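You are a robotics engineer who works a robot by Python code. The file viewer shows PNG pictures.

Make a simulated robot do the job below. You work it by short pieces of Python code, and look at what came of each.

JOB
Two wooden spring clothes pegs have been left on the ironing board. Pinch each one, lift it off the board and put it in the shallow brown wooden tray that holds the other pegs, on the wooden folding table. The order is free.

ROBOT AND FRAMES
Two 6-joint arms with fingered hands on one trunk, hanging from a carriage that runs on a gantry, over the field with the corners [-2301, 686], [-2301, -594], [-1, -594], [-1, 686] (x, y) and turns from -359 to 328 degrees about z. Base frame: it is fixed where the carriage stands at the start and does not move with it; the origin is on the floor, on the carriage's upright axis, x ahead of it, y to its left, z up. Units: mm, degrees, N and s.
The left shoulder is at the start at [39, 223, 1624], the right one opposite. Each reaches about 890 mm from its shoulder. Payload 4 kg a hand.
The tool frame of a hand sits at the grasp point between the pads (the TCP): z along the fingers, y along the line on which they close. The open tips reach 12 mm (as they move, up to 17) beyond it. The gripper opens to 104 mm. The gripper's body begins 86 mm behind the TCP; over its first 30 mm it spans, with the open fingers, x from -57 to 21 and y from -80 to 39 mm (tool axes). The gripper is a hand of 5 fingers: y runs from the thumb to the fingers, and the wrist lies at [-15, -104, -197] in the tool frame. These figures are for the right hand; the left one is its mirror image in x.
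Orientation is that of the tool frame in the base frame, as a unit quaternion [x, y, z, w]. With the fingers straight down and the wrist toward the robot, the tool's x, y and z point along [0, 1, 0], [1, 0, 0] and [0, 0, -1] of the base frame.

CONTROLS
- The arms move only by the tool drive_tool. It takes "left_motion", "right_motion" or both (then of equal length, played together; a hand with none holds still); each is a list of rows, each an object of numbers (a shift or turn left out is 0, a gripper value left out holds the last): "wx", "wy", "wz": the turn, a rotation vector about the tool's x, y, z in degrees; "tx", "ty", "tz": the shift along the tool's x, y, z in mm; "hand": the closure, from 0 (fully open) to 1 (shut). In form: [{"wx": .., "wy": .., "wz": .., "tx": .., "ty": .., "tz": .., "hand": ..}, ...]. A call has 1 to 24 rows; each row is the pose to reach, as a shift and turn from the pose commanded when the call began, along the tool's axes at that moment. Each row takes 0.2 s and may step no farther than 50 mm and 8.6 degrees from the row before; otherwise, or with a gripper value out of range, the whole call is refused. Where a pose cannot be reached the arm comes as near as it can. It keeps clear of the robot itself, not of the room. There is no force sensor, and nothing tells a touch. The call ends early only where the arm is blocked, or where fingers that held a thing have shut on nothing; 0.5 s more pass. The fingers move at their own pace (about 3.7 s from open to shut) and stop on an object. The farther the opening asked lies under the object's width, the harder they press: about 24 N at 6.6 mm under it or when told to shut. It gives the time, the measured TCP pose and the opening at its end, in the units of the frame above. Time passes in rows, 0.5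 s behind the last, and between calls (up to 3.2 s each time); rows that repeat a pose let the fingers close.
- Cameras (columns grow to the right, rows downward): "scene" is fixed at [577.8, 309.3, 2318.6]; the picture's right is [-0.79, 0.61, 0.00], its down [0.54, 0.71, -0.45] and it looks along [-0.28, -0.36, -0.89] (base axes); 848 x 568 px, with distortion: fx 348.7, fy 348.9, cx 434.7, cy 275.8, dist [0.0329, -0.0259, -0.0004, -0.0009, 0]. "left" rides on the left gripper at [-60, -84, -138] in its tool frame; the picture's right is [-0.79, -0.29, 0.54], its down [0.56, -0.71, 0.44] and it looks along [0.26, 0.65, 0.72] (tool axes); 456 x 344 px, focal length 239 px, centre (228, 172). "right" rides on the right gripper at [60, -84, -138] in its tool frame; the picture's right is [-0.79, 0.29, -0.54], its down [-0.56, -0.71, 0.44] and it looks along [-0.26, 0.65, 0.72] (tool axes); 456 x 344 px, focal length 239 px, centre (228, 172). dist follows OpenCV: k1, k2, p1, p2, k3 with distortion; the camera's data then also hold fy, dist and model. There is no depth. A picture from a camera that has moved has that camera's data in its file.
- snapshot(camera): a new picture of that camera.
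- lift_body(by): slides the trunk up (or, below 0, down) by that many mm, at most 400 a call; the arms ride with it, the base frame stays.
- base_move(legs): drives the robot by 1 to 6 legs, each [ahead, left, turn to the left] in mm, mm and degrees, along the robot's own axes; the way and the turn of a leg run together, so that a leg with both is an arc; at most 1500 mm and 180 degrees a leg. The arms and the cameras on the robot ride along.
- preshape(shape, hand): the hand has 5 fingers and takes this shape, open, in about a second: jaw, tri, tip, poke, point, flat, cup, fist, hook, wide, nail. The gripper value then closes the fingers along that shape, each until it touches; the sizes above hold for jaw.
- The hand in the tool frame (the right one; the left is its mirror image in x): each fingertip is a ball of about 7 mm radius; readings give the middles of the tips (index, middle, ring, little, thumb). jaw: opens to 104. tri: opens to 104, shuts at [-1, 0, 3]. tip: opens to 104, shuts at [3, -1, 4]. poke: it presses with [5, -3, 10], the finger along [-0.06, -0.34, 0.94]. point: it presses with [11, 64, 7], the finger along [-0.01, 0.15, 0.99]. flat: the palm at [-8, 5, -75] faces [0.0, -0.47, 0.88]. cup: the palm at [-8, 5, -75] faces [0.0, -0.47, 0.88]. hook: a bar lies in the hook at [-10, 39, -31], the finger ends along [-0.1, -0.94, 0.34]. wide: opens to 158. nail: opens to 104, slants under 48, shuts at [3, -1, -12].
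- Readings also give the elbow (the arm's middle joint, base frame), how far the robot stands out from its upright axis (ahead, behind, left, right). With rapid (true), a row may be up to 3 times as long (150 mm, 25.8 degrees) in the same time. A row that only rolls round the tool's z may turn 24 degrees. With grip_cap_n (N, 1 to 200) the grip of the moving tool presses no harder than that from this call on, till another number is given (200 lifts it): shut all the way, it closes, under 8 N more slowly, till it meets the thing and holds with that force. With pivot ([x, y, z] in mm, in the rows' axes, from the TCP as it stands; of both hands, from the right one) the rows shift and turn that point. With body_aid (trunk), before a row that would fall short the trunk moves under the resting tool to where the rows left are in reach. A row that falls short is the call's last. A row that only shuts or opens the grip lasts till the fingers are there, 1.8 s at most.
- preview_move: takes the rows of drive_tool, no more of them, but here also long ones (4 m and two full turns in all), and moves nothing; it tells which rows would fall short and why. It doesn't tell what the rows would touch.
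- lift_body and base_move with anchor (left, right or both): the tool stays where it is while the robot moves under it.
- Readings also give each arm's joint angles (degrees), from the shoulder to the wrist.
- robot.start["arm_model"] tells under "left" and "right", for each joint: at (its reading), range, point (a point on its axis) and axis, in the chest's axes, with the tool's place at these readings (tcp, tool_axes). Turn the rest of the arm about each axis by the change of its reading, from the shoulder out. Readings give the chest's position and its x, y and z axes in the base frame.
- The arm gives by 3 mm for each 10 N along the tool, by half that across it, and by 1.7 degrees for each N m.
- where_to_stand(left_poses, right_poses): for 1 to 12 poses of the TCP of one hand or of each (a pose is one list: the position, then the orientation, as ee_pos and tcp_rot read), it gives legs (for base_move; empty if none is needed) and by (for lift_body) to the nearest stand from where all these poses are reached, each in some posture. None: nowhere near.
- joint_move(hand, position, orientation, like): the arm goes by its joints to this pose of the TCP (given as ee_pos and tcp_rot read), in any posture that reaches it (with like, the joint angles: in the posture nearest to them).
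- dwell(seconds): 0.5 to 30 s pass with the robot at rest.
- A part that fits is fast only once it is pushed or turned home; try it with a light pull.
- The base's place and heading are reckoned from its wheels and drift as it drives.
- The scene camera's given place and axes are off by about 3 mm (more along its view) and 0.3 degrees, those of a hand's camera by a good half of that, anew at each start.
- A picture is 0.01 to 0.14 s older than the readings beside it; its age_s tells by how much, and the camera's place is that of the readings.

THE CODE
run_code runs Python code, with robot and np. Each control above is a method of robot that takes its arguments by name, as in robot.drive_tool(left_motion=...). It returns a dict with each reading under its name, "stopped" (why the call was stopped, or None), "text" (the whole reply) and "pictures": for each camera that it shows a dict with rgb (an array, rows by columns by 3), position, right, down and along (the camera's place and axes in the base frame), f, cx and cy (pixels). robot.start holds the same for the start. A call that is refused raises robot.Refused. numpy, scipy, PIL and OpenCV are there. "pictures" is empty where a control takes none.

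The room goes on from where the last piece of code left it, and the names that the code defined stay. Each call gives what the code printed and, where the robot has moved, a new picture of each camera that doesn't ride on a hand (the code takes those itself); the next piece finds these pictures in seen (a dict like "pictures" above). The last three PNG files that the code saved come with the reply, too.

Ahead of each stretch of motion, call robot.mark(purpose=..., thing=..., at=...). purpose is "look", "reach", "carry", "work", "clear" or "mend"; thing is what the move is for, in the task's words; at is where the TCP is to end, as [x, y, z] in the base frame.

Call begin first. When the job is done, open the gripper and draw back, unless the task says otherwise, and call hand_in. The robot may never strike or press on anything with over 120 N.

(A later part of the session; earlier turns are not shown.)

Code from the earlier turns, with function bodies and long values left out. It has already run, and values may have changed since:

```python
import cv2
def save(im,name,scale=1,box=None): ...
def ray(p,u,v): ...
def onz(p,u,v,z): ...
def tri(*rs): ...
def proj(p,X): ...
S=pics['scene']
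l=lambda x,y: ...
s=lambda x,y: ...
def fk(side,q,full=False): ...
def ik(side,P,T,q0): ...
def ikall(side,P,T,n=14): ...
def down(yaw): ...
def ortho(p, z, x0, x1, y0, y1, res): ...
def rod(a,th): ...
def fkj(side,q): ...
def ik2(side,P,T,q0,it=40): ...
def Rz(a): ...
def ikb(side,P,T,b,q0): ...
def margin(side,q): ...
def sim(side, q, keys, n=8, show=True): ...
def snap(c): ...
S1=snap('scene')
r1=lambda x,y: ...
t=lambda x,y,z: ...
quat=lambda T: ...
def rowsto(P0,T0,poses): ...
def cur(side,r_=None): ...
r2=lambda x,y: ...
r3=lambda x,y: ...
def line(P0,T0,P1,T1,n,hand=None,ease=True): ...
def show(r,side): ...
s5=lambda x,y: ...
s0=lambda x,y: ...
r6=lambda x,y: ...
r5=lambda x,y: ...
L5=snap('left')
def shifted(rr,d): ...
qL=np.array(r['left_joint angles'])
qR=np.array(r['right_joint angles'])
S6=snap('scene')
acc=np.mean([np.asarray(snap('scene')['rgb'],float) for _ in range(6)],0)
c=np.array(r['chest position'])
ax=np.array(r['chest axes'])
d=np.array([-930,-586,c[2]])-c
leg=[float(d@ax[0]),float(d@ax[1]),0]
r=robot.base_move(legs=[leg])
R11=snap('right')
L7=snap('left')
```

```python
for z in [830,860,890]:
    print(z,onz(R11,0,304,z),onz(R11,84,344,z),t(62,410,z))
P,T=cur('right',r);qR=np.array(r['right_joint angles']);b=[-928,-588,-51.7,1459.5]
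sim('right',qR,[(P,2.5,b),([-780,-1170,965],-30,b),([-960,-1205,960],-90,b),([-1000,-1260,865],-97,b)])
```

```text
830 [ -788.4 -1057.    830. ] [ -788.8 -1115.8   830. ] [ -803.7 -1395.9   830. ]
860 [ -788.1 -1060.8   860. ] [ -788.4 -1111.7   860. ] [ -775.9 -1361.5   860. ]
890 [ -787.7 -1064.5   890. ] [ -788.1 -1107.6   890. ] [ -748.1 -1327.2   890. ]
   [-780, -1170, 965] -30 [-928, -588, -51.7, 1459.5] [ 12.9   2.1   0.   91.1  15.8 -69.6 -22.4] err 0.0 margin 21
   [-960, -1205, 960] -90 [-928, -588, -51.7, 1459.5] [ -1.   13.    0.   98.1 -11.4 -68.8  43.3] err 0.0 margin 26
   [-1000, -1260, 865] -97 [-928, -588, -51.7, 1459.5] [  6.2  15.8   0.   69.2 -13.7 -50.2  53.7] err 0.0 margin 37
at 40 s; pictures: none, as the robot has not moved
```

```python
P1=np.array([-975,-1220,950.]);T1=down(-92)
ps=line(P,T,P1,T1,18)
ps=[(p+[0,0,25*np.sin(np.pi*(i+1)/18)],t_,h) for i,(p,t_,h) in enumerate(ps)]
rows=rowsto(P,T,ps)
pv=robot.preview_move(right_motion=rows)['text'];print(pv[:200])
if 'every row is in reach' in pv:
    robot.mark(purpose='carry',thing='first clothes peg, to the wooden tray',at=[float(x) for x in P1])
    r=robot.drive_tool(right_motion=rows);show(r,'right')
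    R12=snap('right');save(R12['rgb'],'r.png',3)
```

```text
every row is in reach
right fingertips at the last pose, as now bent (base frame): [[-968.0, -1229.0, 962.0], [-985.0, -1218.0, 1007.0], [-1002.0, -1214.0, 1014.0], [-1018.0, -1210.0, 1019.0], [-974.0
stopped None pos [-977.2, -1220.8, 949.2] open 9.1 tips [7.2, 9.5, -12.5] [0.9, -14.7, -13.4] q [-0.6, 15.7, 0.0, 94.7, -10.3, -66.7, 46.0] chest [-928.2, -588.4, 1459.5]
  index [ -970.3 -1230.5   961.7] thumb [ -975.7 -1206.1   962.6] mid [ -973.  -1218.3   962.1] line -77.4 yaw -91.9
at 44 s; pictures: scene, r.png
```

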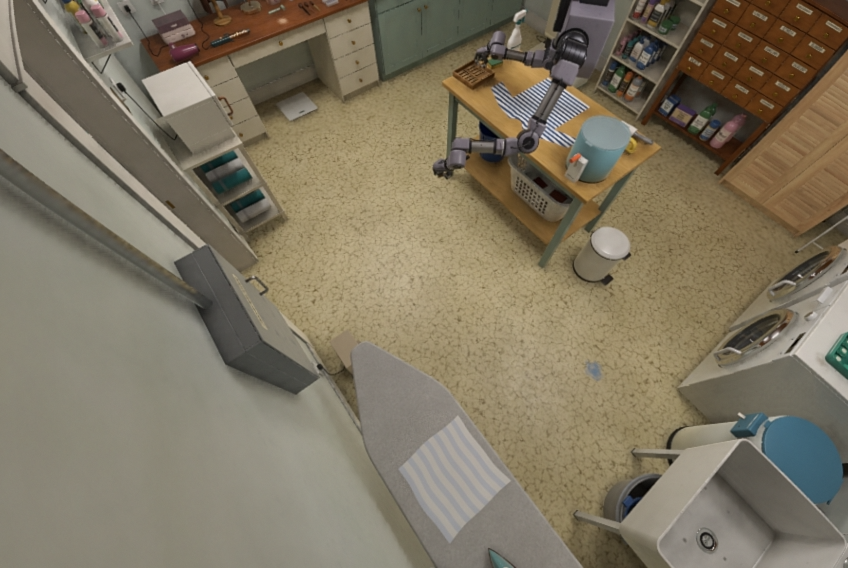

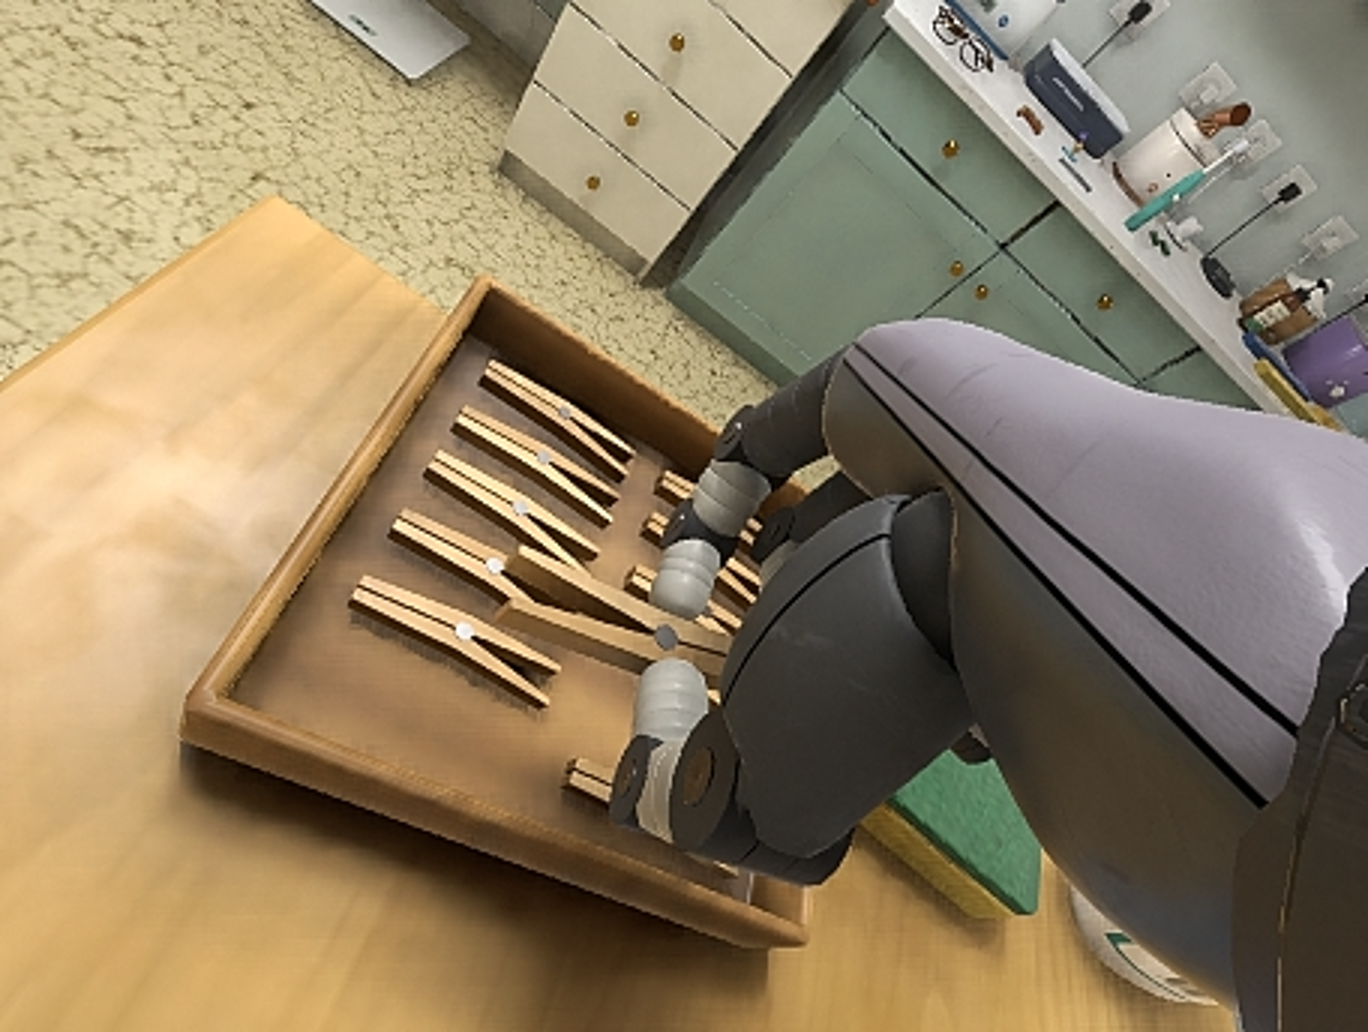

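```python
rr=lambda x,y:ray(R12,x/3,y/3)
ss=lambda x,y:ray(S1,430+x/5,y/5)
print('table corner',tri(rr(274,196),ss(62,410)))
print('tray corners',tri(rr(484,278),ss(117,365)),tri(rr(190,700),ss(215,425)),tri(rr(810,935),ss(322,365)))
for z in [855,862,870]:
    f=lambda x,y:onz(R12,x/3,y/3,z)
    n=f(357,588);tm=(f(559,667)+f(548,702))/2
    n2=f(437,460);
    print(z,n,f(464,631),tm,np.linalg.norm(n-tm))
def grid(im,x0,x1,y0,y1,res,step=20):
    im=im.copy()
    for x in range(int(np.ceil(x0/step)*step),int(x1),step):
        v=int((x1-x)/res);cv2.line(im,(0,v),(12,v),(0,0,255),1);cv2.putText(im,str(x),(14,v+4),0,.4,(0,0,255),1)
        for y in range(int(np.ceil(y0/step)*step),int(y1),step):cv2.circle(im,(int((y1-y)/res),v),1,(0,0,255),-1)
    for y in range(int(np.ceil(y0/step)*step),int(y1),step):
        u=int((y1-y)/res);cv2.putText(im,str(y),(u-22,12),0,.4,(0,0,255),1)
    return im
box=(-1110,-840,-1400,-1150,0.27)
save(grid(ortho(R12,862,*box),*box),'o.png')
```

```text
table corner (array([ -791.7, -1380.4,   842.6]), [0.7, 0.7])
tray corners (array([ -878.6, -1377.3,   872.7]), [2.0, 2.0]) (array([ -889.9, -1189.1,   884. ]), [3.4, 3.4]) (array([-1084.3, -1203. ,   880.5]), [3.2, 3.2])
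855 [ -907.3 -1243.5   855. ] [ -943.9 -1248.4   855. ] [ -980.5 -1247.4   855. ] 73.22272424272637
862 [ -907.5 -1240.3   862. ] [ -943.  -1245.2   862. ] [ -978.5 -1244.2   862. ] 71.02289990925397
870 [ -907.8 -1236.8   870. ] [ -941.9 -1241.4   870. ] [ -976.2 -1240.4   870. ] 68.50881495671396
at 44 s; pictures: o.png
```

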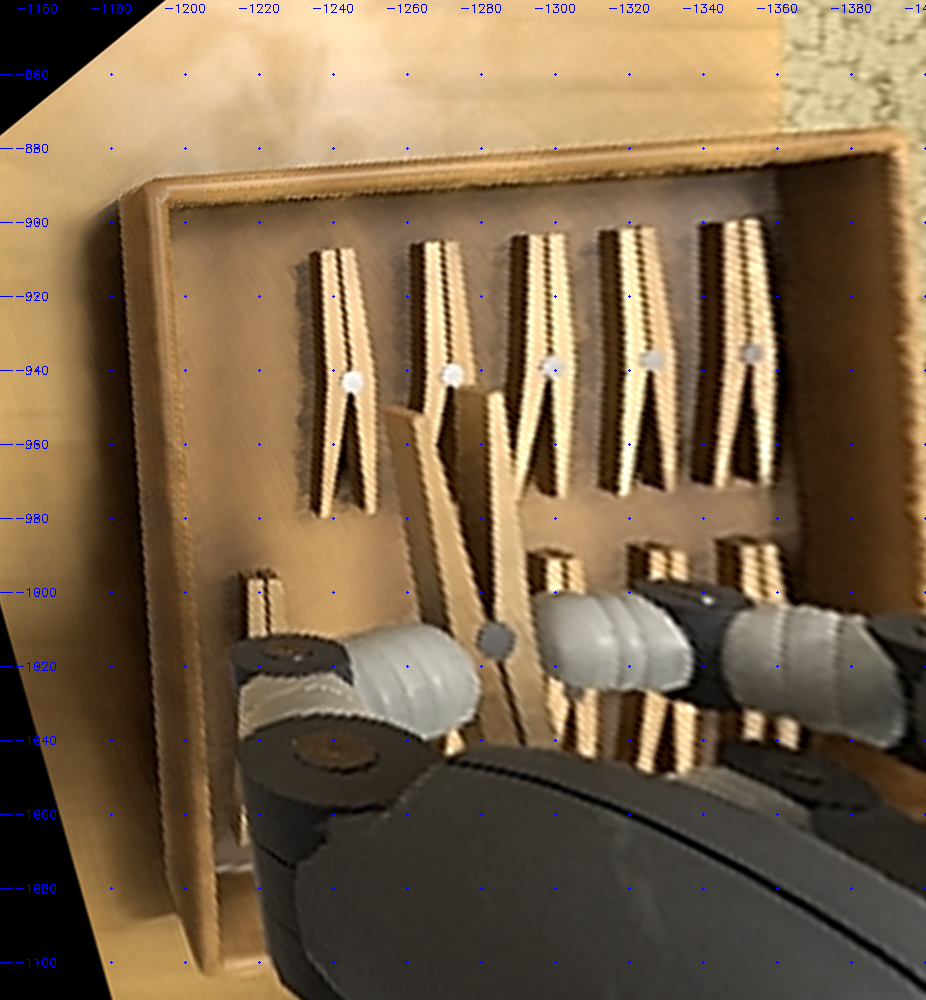

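```python
def toolcam(side):
    s_=1 if side=='right' else -1
    return dict(position=np.array([60*s_,-84,-138.]),right=np.array([-.79,.29*s_,-.54*s_]),down=np.array([-.56*s_,-.71,.44]),along=np.array([-.26*s_,.65,.72]),f=239.2,cx=228,cy=172)
def onx(side,u,v,x):
    o,d=ray(toolcam(side),u,v);return o+d*(x-o[0])/d[0]
print('R thumb IP',onx('right',210.3+3,259.7+2,9),'index DIP',onx('right',225+3,174.3+2,15),'index PIP',onx('right',140+718/7+3,140+30/7+2,18))
print('L mid PIP',onx('left',146+325/7,140+228/7,3),'mid DIP',onx('left',146+385/7,140+460/7,4),'thumb IP',onx('left',146+580/6,140+755/6,-9))
P,T=cur('right',r)
sp=onz(R12,666/3,636/3,P[2]+15.3);offR=T.T@(sp-P);print('spring in tool',offR)
T1=down(-97.8);slot=np.array([-1029.5,-1253.6,859])
P1=slot+[0,0,36]-T1@offR;print(P1)
```

```text
R thumb IP [  9.  -39.7 -26.9] index DIP [ 15.   22.2 -16.7] index PIP [ 18.   37.8 -34.9]
L mid PIP [  3.   31.  -31.4] mid DIP [  4.    3.1 -30.2] thumb IP [ -9.  -42.2 -28.5]
spring in tool [  9.3  -2.4 -15.3]
[-1039.  -1254.8   879.7]
at 44 s; pictures: none, as the robot has not moved
```

```python
slot=np.array([-1025.5,-1253.3,859]);P1=slot+[0,0,36]-T1@offR
robot.mark(purpose='carry',thing='first clothes peg, into the wooden tray',at=[float(x) for x in P1-[0,0,30]])
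r=robot.drive_tool(right_motion=rowsto(P,T,line(P,T,P1,T1,7)));show(r,'right')
R13=snap('right');save(R13['rgb'],'r.png',3)
save(grid(ortho(R13,859,*box),*box),'o.png')
```

```text
stopped None pos [-1034.2, -1252.3, 880.8] open 9.0 tips [7.2, 9.5, -12.5] [1.6, -14.9, -13.3] q [0.8, 20.3, 0.0, 76.8, -9.1, -52.9, 54.6] chest [-928.1, -588.5, 1459.5]
  index [-1028.4 -1262.7   893.3] thumb [-1030.6 -1237.8   894.1] mid [-1029.5 -1250.2   893.7] line -84.9 yaw -97.8
at 45 s; pictures: scene, r.png, o.png
```

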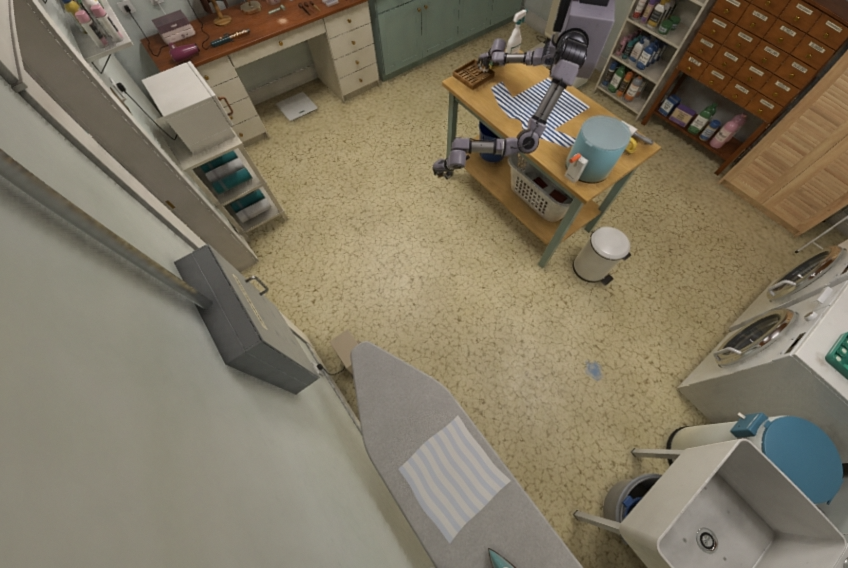

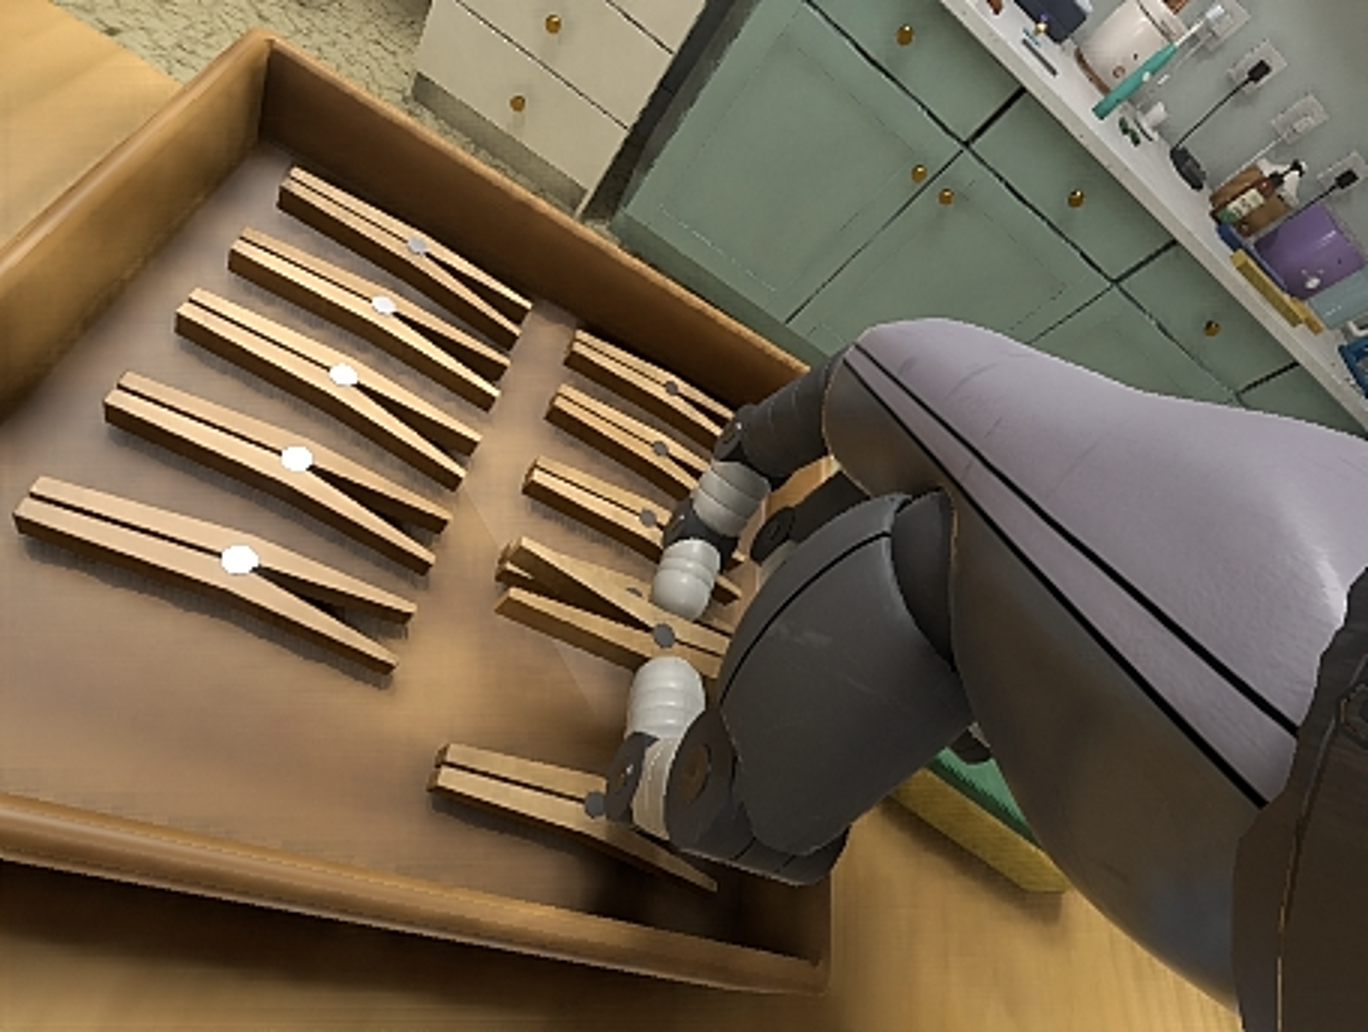

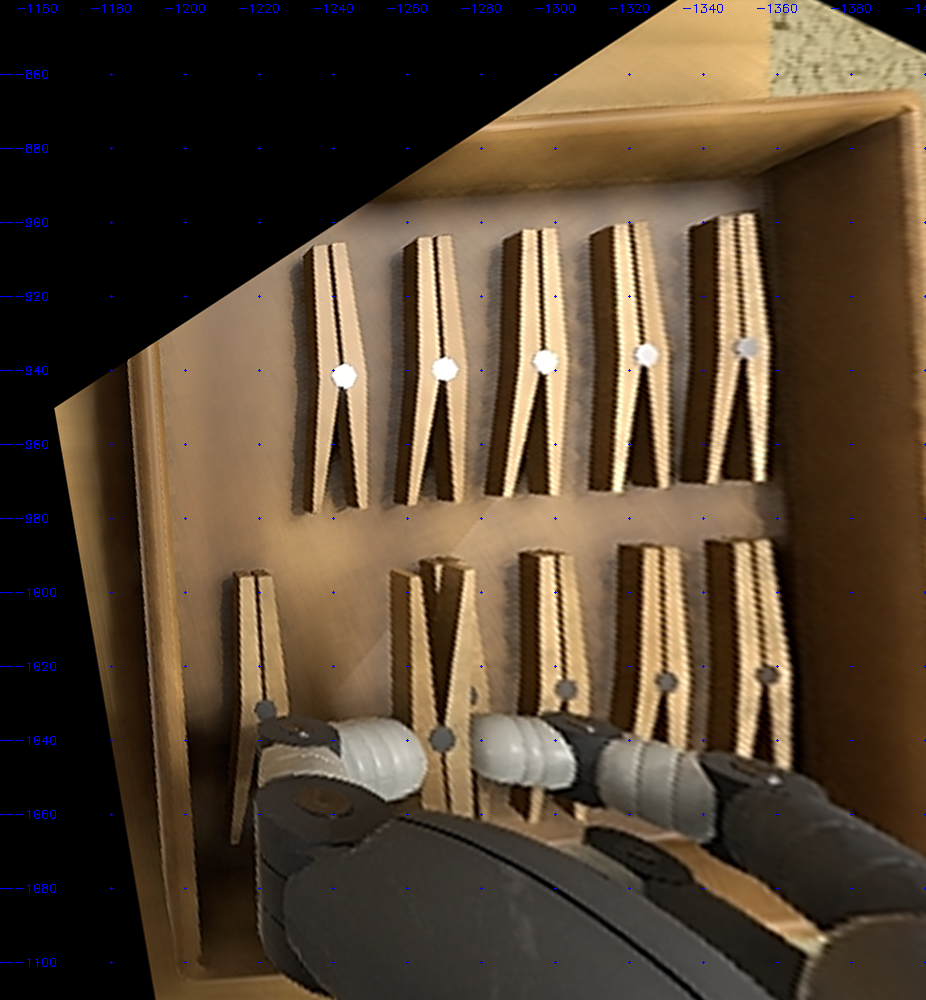

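```python
rb=lambda x,y:ray(R13,x/3,y/3)
for a,b_ in [((464,631),(238,560)),((495,566),(297,458)),((521,508),(343,375)),((545,457),(384,305)),((565,412),(417,245)),((484,278),(263,32)),((468,335),(258,137)),((573,770),(440,763))]:
    print(tri(rr(*a),rb(*b_)))
P,T=cur('right',r)
sp=onz(R13,664/3,635/3,P[2]+15.3);print('held spring',sp,T.T@(sp-P),'cam',T.T@(R13['position']-P))
for z in [859,863,866]:
    a=onz(R13,596/3,804/3,z);b_=onz(R13,648/3,518/3,z);print(z,a,b_,a+(b_-a)/3,np.linalg.norm(onz(R13,27/3,494/3,z)-(onz(R13,417/3,607/3,z)+onz(R13,397/3,663/3,z))/2))
```

```text
(array([ -942.3, -1240.3,   868.9]), [1.5, 1.5])
(array([ -940.7, -1267.3,   867.3]), [1.6, 1.6])
(array([ -938.6, -1294.9,   865. ]), [1.9, 1.9])
(array([ -936.8, -1323.5,   863. ]), [1.9, 1.9])
(array([ -934.7, -1351.3,   861.9]), [1.8, 1.8])
(array([ -879. , -1370.5,   879.7]), [1.5, 1.5])
(array([ -885. , -1361.8,   855.9]), [1.8, 1.8])
(array([ -990.5, -1214.5,   878.8]), [0.8, 0.8])
held spring [-1021.6 -1248.1   896.1] [ 12.   -6.  -15.2] cam [  61.5  -84.4 -136.5]
859 [-1031.9 -1221.9   859. ] [-1026.2 -1303.    859. ] [-1030.  -1248.9   859. ] 72.10767632736282
863 [-1030.2 -1220.8   863. ] [-1024.6 -1299.8   863. ] [-1028.3 -1247.1   863. ] 70.29021756674885
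866 [-1028.9 -1219.9   866. ] [-1023.4 -1297.4   866. ] [-1027.  -1245.8   866. ] 68.9271234962882
at 45 s; pictures: none, as the robot has not moved
```

```python
P1=P+[-2,0.5,-29]
robot.mark(purpose='carry',thing='first clothes peg, into the wooden tray',at=[float(x) for x in P1])
r=robot.drive_tool(right_motion=rowsto(P,T,line(P,T,P1,T,5)));show(r,'right');print(P1)
R14=snap('right');save(R14['rgb'],'r.png',3)
save(grid(ortho(R14,859,*box),*box),'o.png')
```

```text
stopped None pos [-1033.5, -1257.3, 857.3] open 11.3 tips [7.2, 7.8, -13.8] [0.8, -17.1, -14.5] q [2.3, 19.0, 0.0, 70.3, -11.5, -47.4, 56.0] chest [-928.0, -589.0, 1458.2]
  index [-1027.6 -1265.9   871.2] thumb [-1030.5 -1240.3   871.6] mid [-1029.  -1253.1   871.4] line -83.5 yaw -97.9
[-1036.2 -1251.8   851.8]
at 47 s; pictures: scene, r.png, o.png
```

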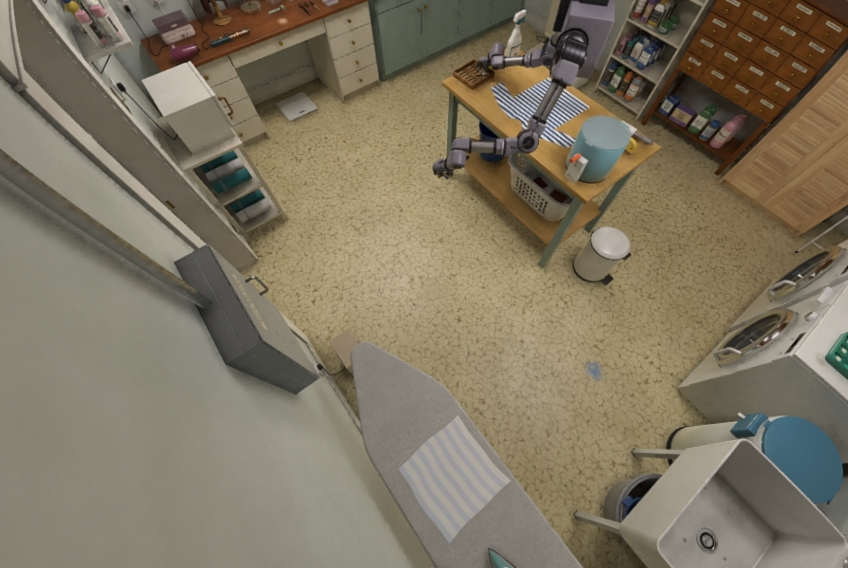

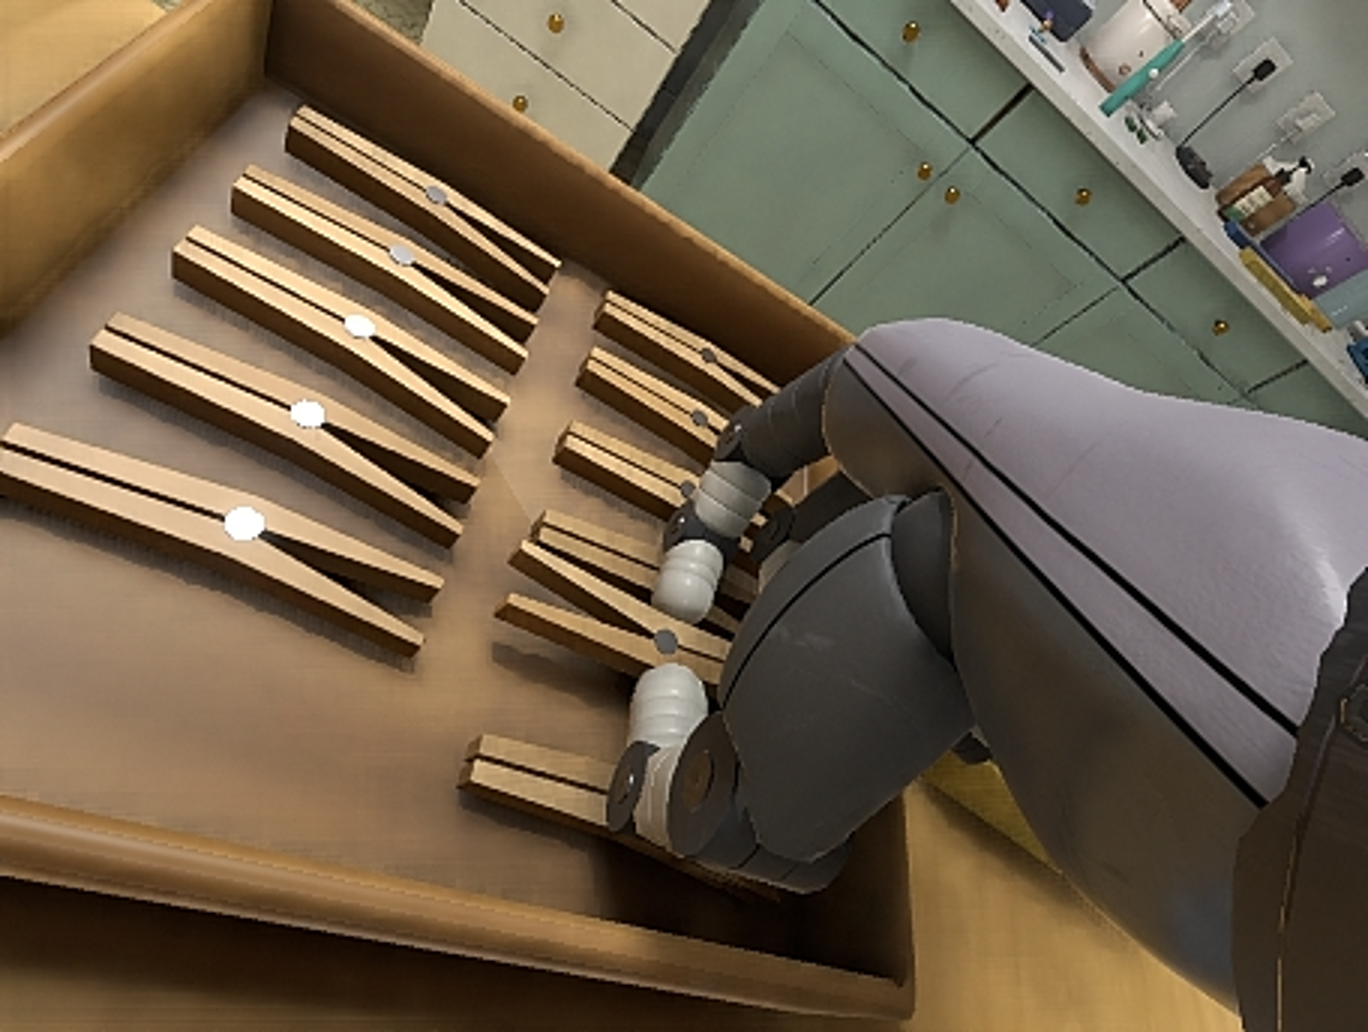

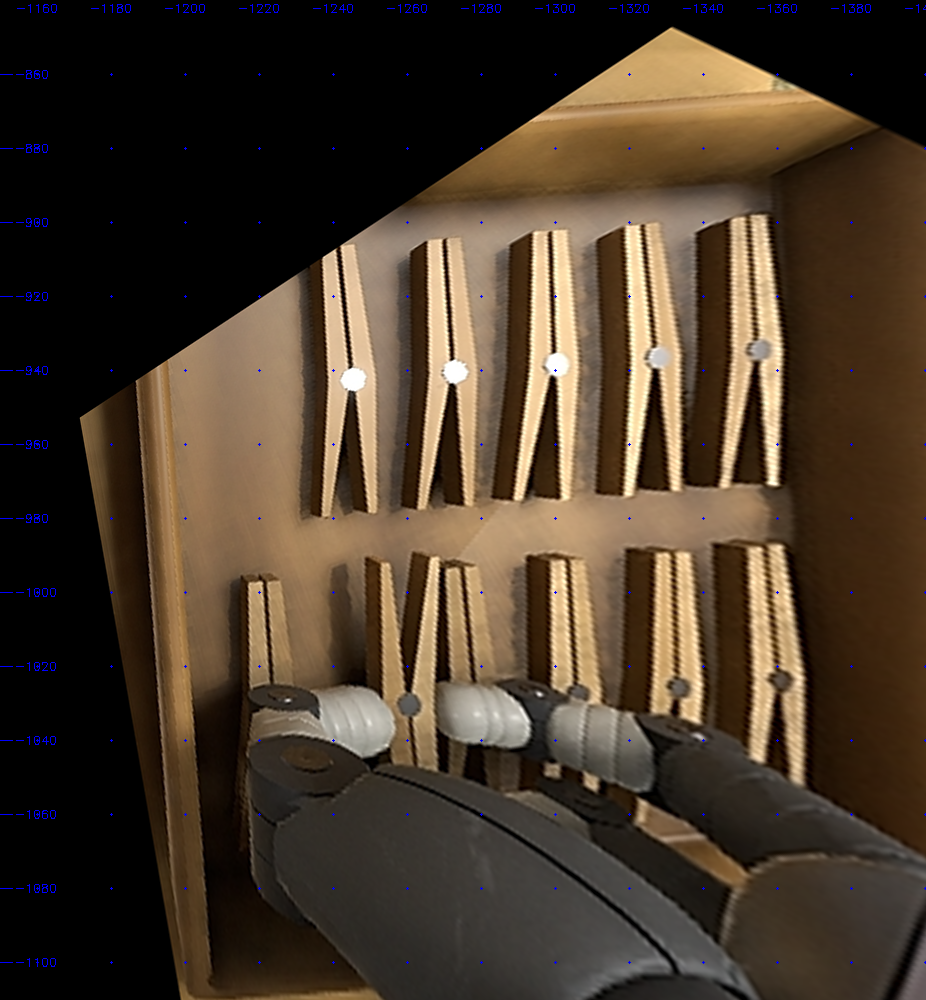

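```python
robot.mark(purpose='clear',thing='first clothes peg, let go in the wooden tray',at=[-1035,-1250,900])
rows=[dict(ty=-1.5,tz=-1.5),dict(ty=-2.5,tz=-2.5),dict(ty=-2.5,tz=-2.8,hand=0.82),dict(ty=-2.5,tz=-3.5,hand=0.82),dict(ty=-2.5,tz=-4.5,hand=0.82),dict(ty=-2.5,tz=-6,hand=0.82)]
r=robot.drive_tool(right_motion=rows);show(r,'right')
R15=snap('right');save(R15['rgb'],'r.png',3)
```

```text
stopped None pos [-1035.0, -1251.6, 858.2] open 18.6 tips [7.4, 12.4, -12.6] [1.4, -18.7, -14.2] q [1.6, 19.1, 0.0, 71.7, -11.1, -48.6, 55.7] chest [-927.7, -588.5, 1458.1]
  index [-1029.4 -1264.8   870.9] thumb [-1031.1 -1233.2   872.3] mid [-1030.3 -1249.    871.6] line -87.0 yaw -97.9
at 49 s; pictures: scene, r.png
```

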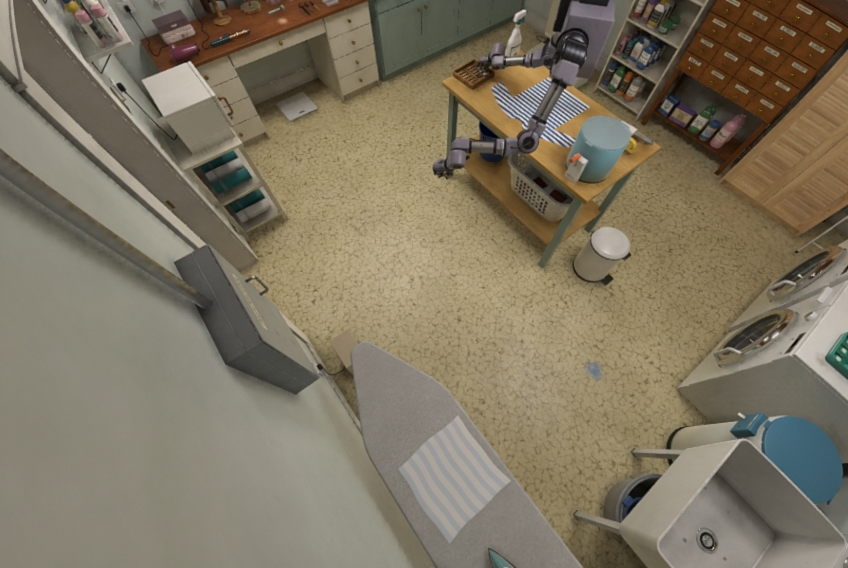

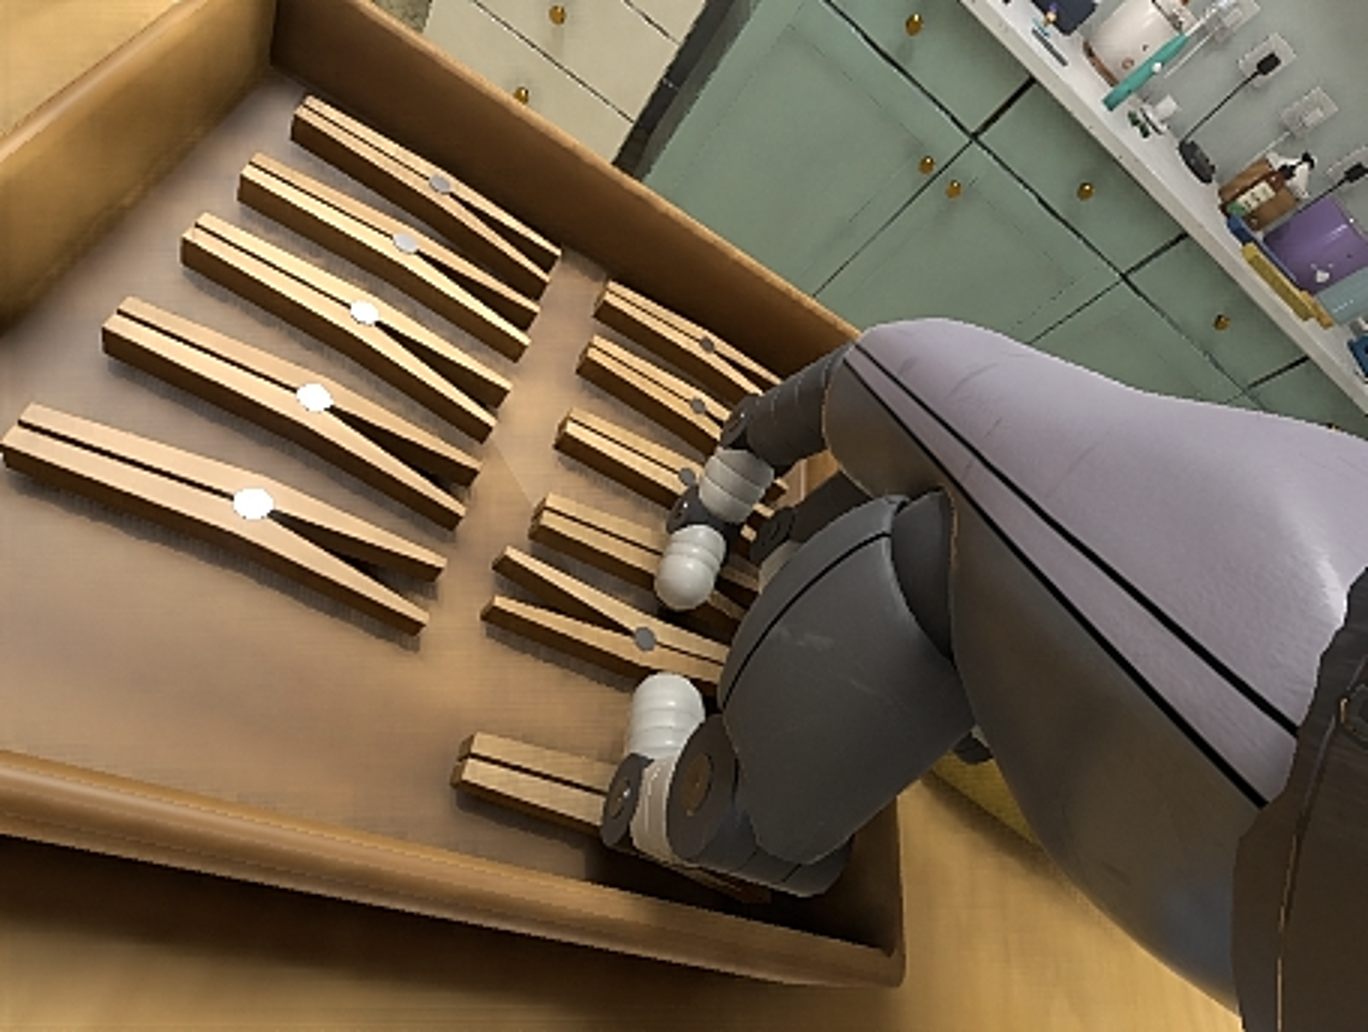

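```python
zt=843
pts=np.array([t(800,912,zt),t(683,830,zt),t(885,880,zt)])[:,:2]
A_=2*(pts[1:]-pts[0]);cb=np.linalg.solve(A_,(pts[1:]**2).sum(1)-(pts[0]**2).sum());print('bin',cb,np.linalg.norm(pts[0]-cb),[t(880,660,z) for z in (1060,1080,1100)])
print('bottle',t(412,280,zt),'top',[t(452,55,z) for z in (1080,1120,1160)])
P,T=cur('right',r);qR=np.array(r['right_joint angles']);qL=np.array(r['left_joint angles']);b=[-928,-588.5,-51.7,1458.5]
for tg in [[-1040,-1200,970],[-1090,-1210,970],[-1130,-1200,990]]:
    q,e=ikb('right',tg,down(-98),b,qR);p_,t_,_,ps=fkj('right',q);print(tg,q,round(e,1),'radius',round(np.linalg.norm(p_[:2])))
    for h in [-125,-132]:
        W=(Rz(h)@ps[2:].T).T+[b[0],b[1],b[3]];print('   ',h,W[0],W[1],np.linalg.norm(W[:,:2]-cb,axis=1))
for h in [-120,-125,-132]:
    print(h,*ikb('left',[-960,-1280,853],down(-161.6),[b[0],b[1],h,b[3]],qL))
```

```text
bin [-980.9 -306. ] 116.71644393092905 [array([-1001.9,  -314.1,  1060. ]), array([-976.8, -304.2, 1080. ]), array([-951.7, -294.3, 1100. ])]
bottle [-1344.9 -1302.8   843. ] top [array([-1400.8, -1355.8,  1080. ]), array([-1336.9, -1302. ,  1120. ]), array([-1273. , -1248.3,  1160. ])]
[-1040, -1200, 970] [-10.3  25.1   0.  104.8  -5.6 -71.2  56.9] 0.1 radius 622
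    -125 [-1238.2  -388.3  1146.5] [-1297.5  -470.   1124.4] [270.2 356.6 563.8 593.8]
    -132 [-1211.5  -352.   1146.5] [-1280.3  -425.9  1124.4] [235.2 322.5 531.1 560.8]
[-1090, -1210, 970] [-16.7  35.9   0.  104.9   1.7 -66.   63.4] 0.0 radius 642
    -125 [-1269.7  -335.6  1182.9] [-1327.7  -414.6  1150.2] [290.3 363.5 560.3 591.4]
    -132 [-1236.3  -295.9  1182.9] [-1303.6  -367.2  1150.2] [255.6 328.4 526.5 557.4]
[-1130, -1200, 990] [-28.6  50.1   0.  110.2   7.  -61.7  76.4] 0.1 radius 644
    -125 [-1304.8  -277.2  1250.3] [-1354.1  -355.4  1204.2] [325.1 376.5 542.9 574.8]
    -132 [-1264.   -233.6  1250.3] [-1322.6  -305.2  1204.2] [292.2 341.7 508.6 540.3]
-120 [ 54.7  11.6   0.    2.   52.4 -43.5 -84.5] 9.409506036610566
-125 [ 36.8  16.5   0.   32.7  50.3 -52.1 -69.2] 0.10577306048283852
-132 [ 24.   24.1   0.   49.2  55.  -53.1 -60. ] 0.048950935703578606
at 49 s; pictures: none, as the robot has not moved
```

```python
P1=np.array([-1080,-1212,975.])
robot.mark(purpose='clear',thing='first clothes peg in the wooden tray',at=[float(x) for x in P1])
n=10;ps=[]
for i in range(1,n+1):
    u=0.5-0.5*np.cos(np.pi*i/n);C=P+[0,0,80]
    p=(1-u)**2*P+2*u*(1-u)*C+u*u*P1
    ps.append((p,T,0.0 if p[2]>885 else 0.82))
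r=robot.drive_tool(right_motion=rowsto(P,T,ps));show(r,'right')
R16=snap('right');save(R16['rgb'],'r.png',2)
if not r['stopped']:
    robot.mark(purpose='carry',thing='second clothes peg, to the wooden tray',at=[-960,-1280,860])
    r=robot.base_move(legs=[[0,0,-80]]);show(r,'left');show(r,'right');print(r['robot x, y, heading'])
    L8=snap('left');save(L8['rgb'],'l.png',3)
    save(grid(ortho(L8,861,*box),*box),'o.png')
```

```text
stopped None pos [-1079.3, -1211.8, 973.2] open 100.2 tips [11.2, 58.5, 3.4] [0.1, -59.4, 1.6] q [-14.9, 34.3, 0.0, 104.7, 1.1, -67.2, 62.0] chest [-927.8, -588.5, 1458.1]
  index [-1076.3 -1271.3   969.9] thumb [-1071.  -1153.    971.5] mid [-1073.6 -1212.1   970.7] line -92.5 yaw -97.9
stopped None pos [-898.2, -1266.0, 919.1] open 9.5 tips [-7.5, 9.5, -12.5] [-1.1, -15.0, -13.0] q [10.7, 34.0, 0.0, 74.1, 60.1, -60.8, -48.1] chest [-927.7, -588.5, 1458.1]
  index [ -909.6 -1261.8   931.6] thumb [ -884.3 -1260.5   932.2] mid [ -896.9 -1261.1   931.9] line -177.1 yaw -162.5
stopped None pos [-1568.5, -558.3, 973.5] open 100.2 tips [11.2, 58.5, 3.4] [-0.4, -59.2, 2.5] q [-14.9, 34.3, 0.0, 104.7, 1.1, -67.2, 61.9] chest [-927.7, -588.5, 1458.1]
  index [-1626.4  -572.5   970.1] thumb [-1509.4  -554.9   971. ] mid [-1567.9  -563.7   970.6] line -171.5 yaw -177.1
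[-927.9, -588.9, -131.1]
at 56 s; pictures: scene, r.png, l.png, o.png
```

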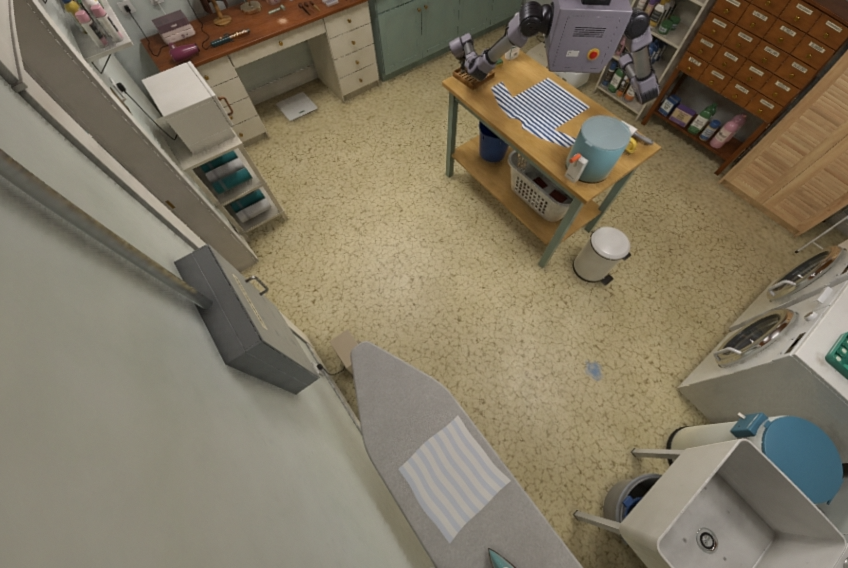

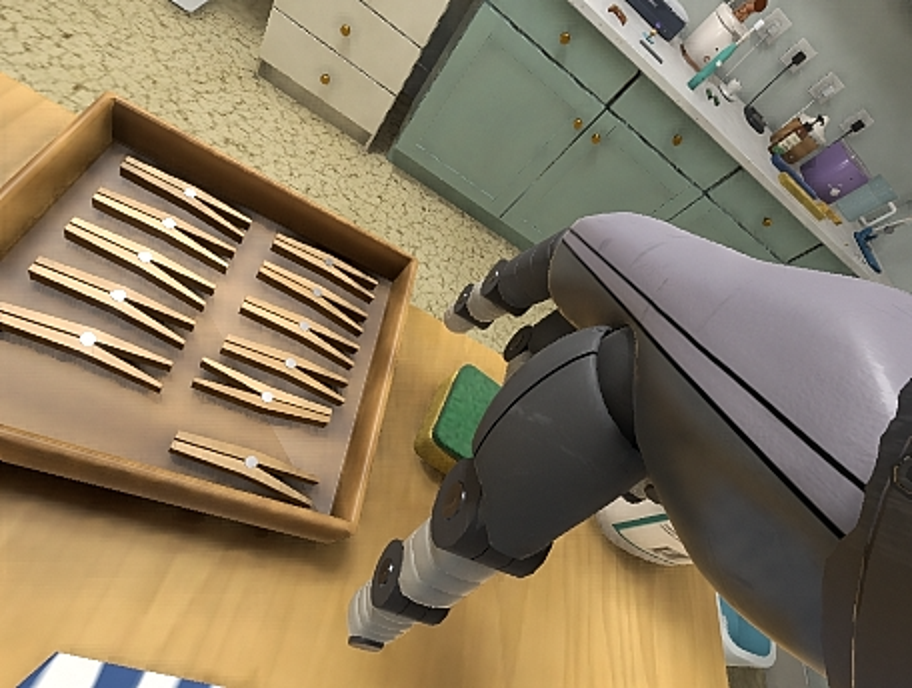

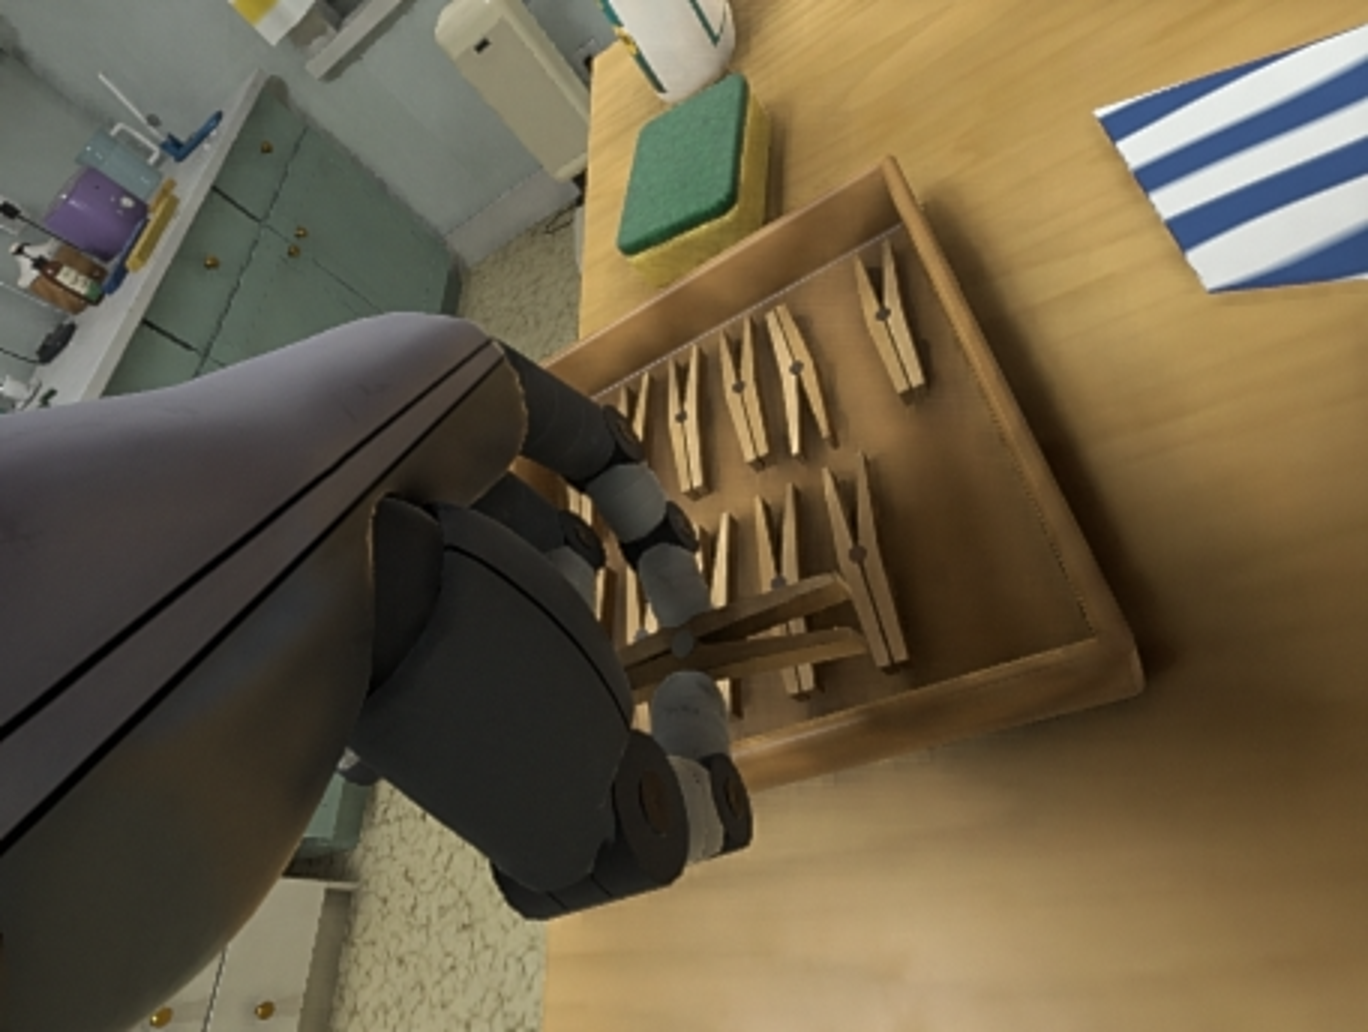

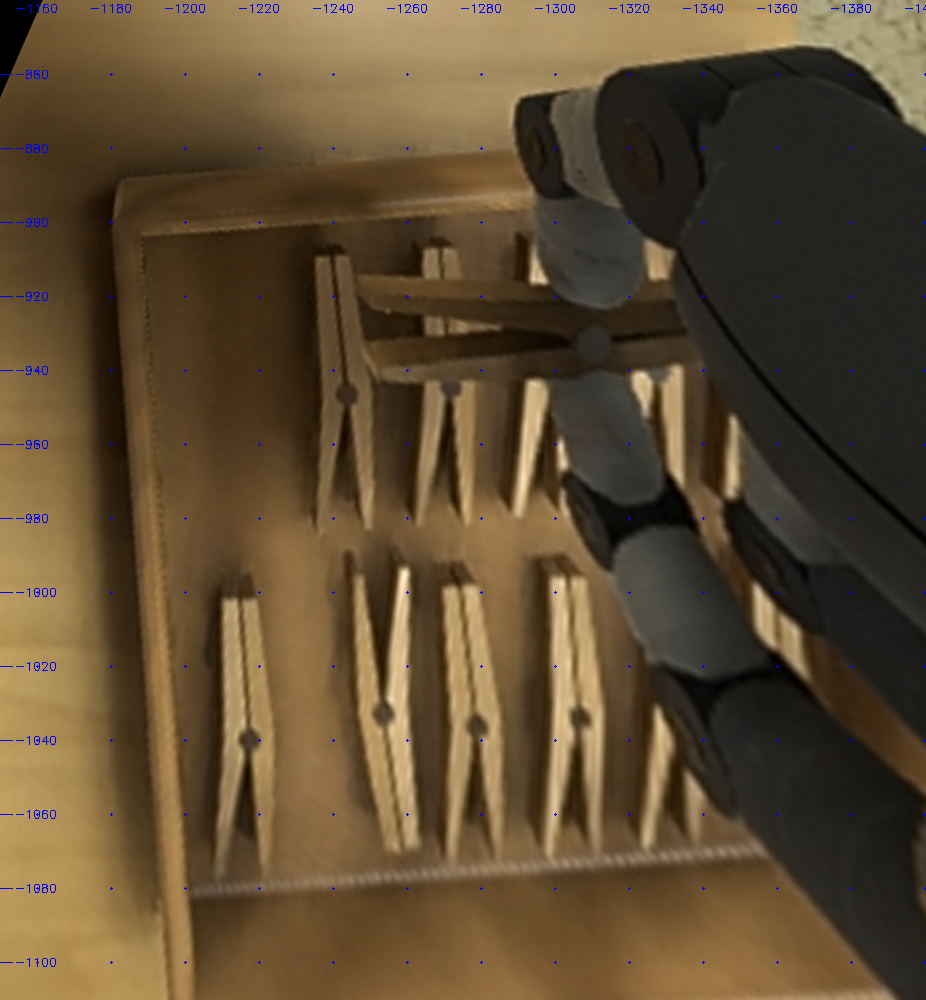

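```python
P,T=cur('left',r)
print('cam',T.T@(L8['position']-P))
for z in [861,864,867]:
    f=lambda x,y:onz(L8,x/3,y/3,z);print(z,f(858,552),np.linalg.norm(f(892,662)-(f(826,468)+f(862,453))/2))
sp=onz(L8,683/3,643/3,L8['position'][2]-123.5);print('held',sp,T.T@(sp-P))
P1=P+np.array([-959,-1283,0])-[sp[0],sp[1],0];P1[2]=861
robot.mark(purpose='carry',thing='second clothes peg, into the wooden tray',at=[float(x) for x in P1])
n=9;ps=[]
for i in range(1,n+1):
    u=0.5-0.5*np.cos(np.pi*i/n);C=P1+[0,0,55]
    ps.append(((1-u)**2*P+2*u*(1-u)*C+u*u*P1,T))
rows=rowsto(P,T,ps)
pv=robot.preview_move(left_motion=rows)['text'];print(pv[:100])
if 'every row is in reach' in pv:
    r=robot.drive_tool(left_motion=rows);show(r,'left');print(P1)
    L9=snap('left');save(L9['rgb'],'l.png',3)
    save(grid(ortho(L9,863,*box),*box),'o.png');print(L9['position'])
```

```text
cam [ -57.4  -83.6 -140.4]
861 [ -947.2 -1243.5   861. ] 73.41240326964083
864 [ -945.5 -1242.6   864. ] 72.30623948355883
867 [ -943.8 -1241.8   867. ] 71.20007569747682
held [ -896.4 -1263.3   936.6] [ -2.1  -2.6 -17.5]
every row is in reach
left fingertips at the last pose, as now bent (base frame): [[-971.0, -1282.0,
stopped None pos [-959.9, -1285.7, 863.2] open 9.4 tips [-7.5, 9.5, -12.5] [-0.4, -14.9, -12.8] q [27.7, 23.1, 0.0, 45.8, 54.2, -55.0, -62.2] chest [-928.3, -588.1, 1458.9]
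  index [ -971.3 -1281.5   875.7] thumb [ -945.9 -1280.9   876.1] mid [ -958.6 -1281.2   875.9] line -178.7 yaw -162.5
[ -960.8 -1285.7   861. ]
[ -898.4 -1205.4  1001.5]
at 58 s; pictures: scene, l.png, o.png
```

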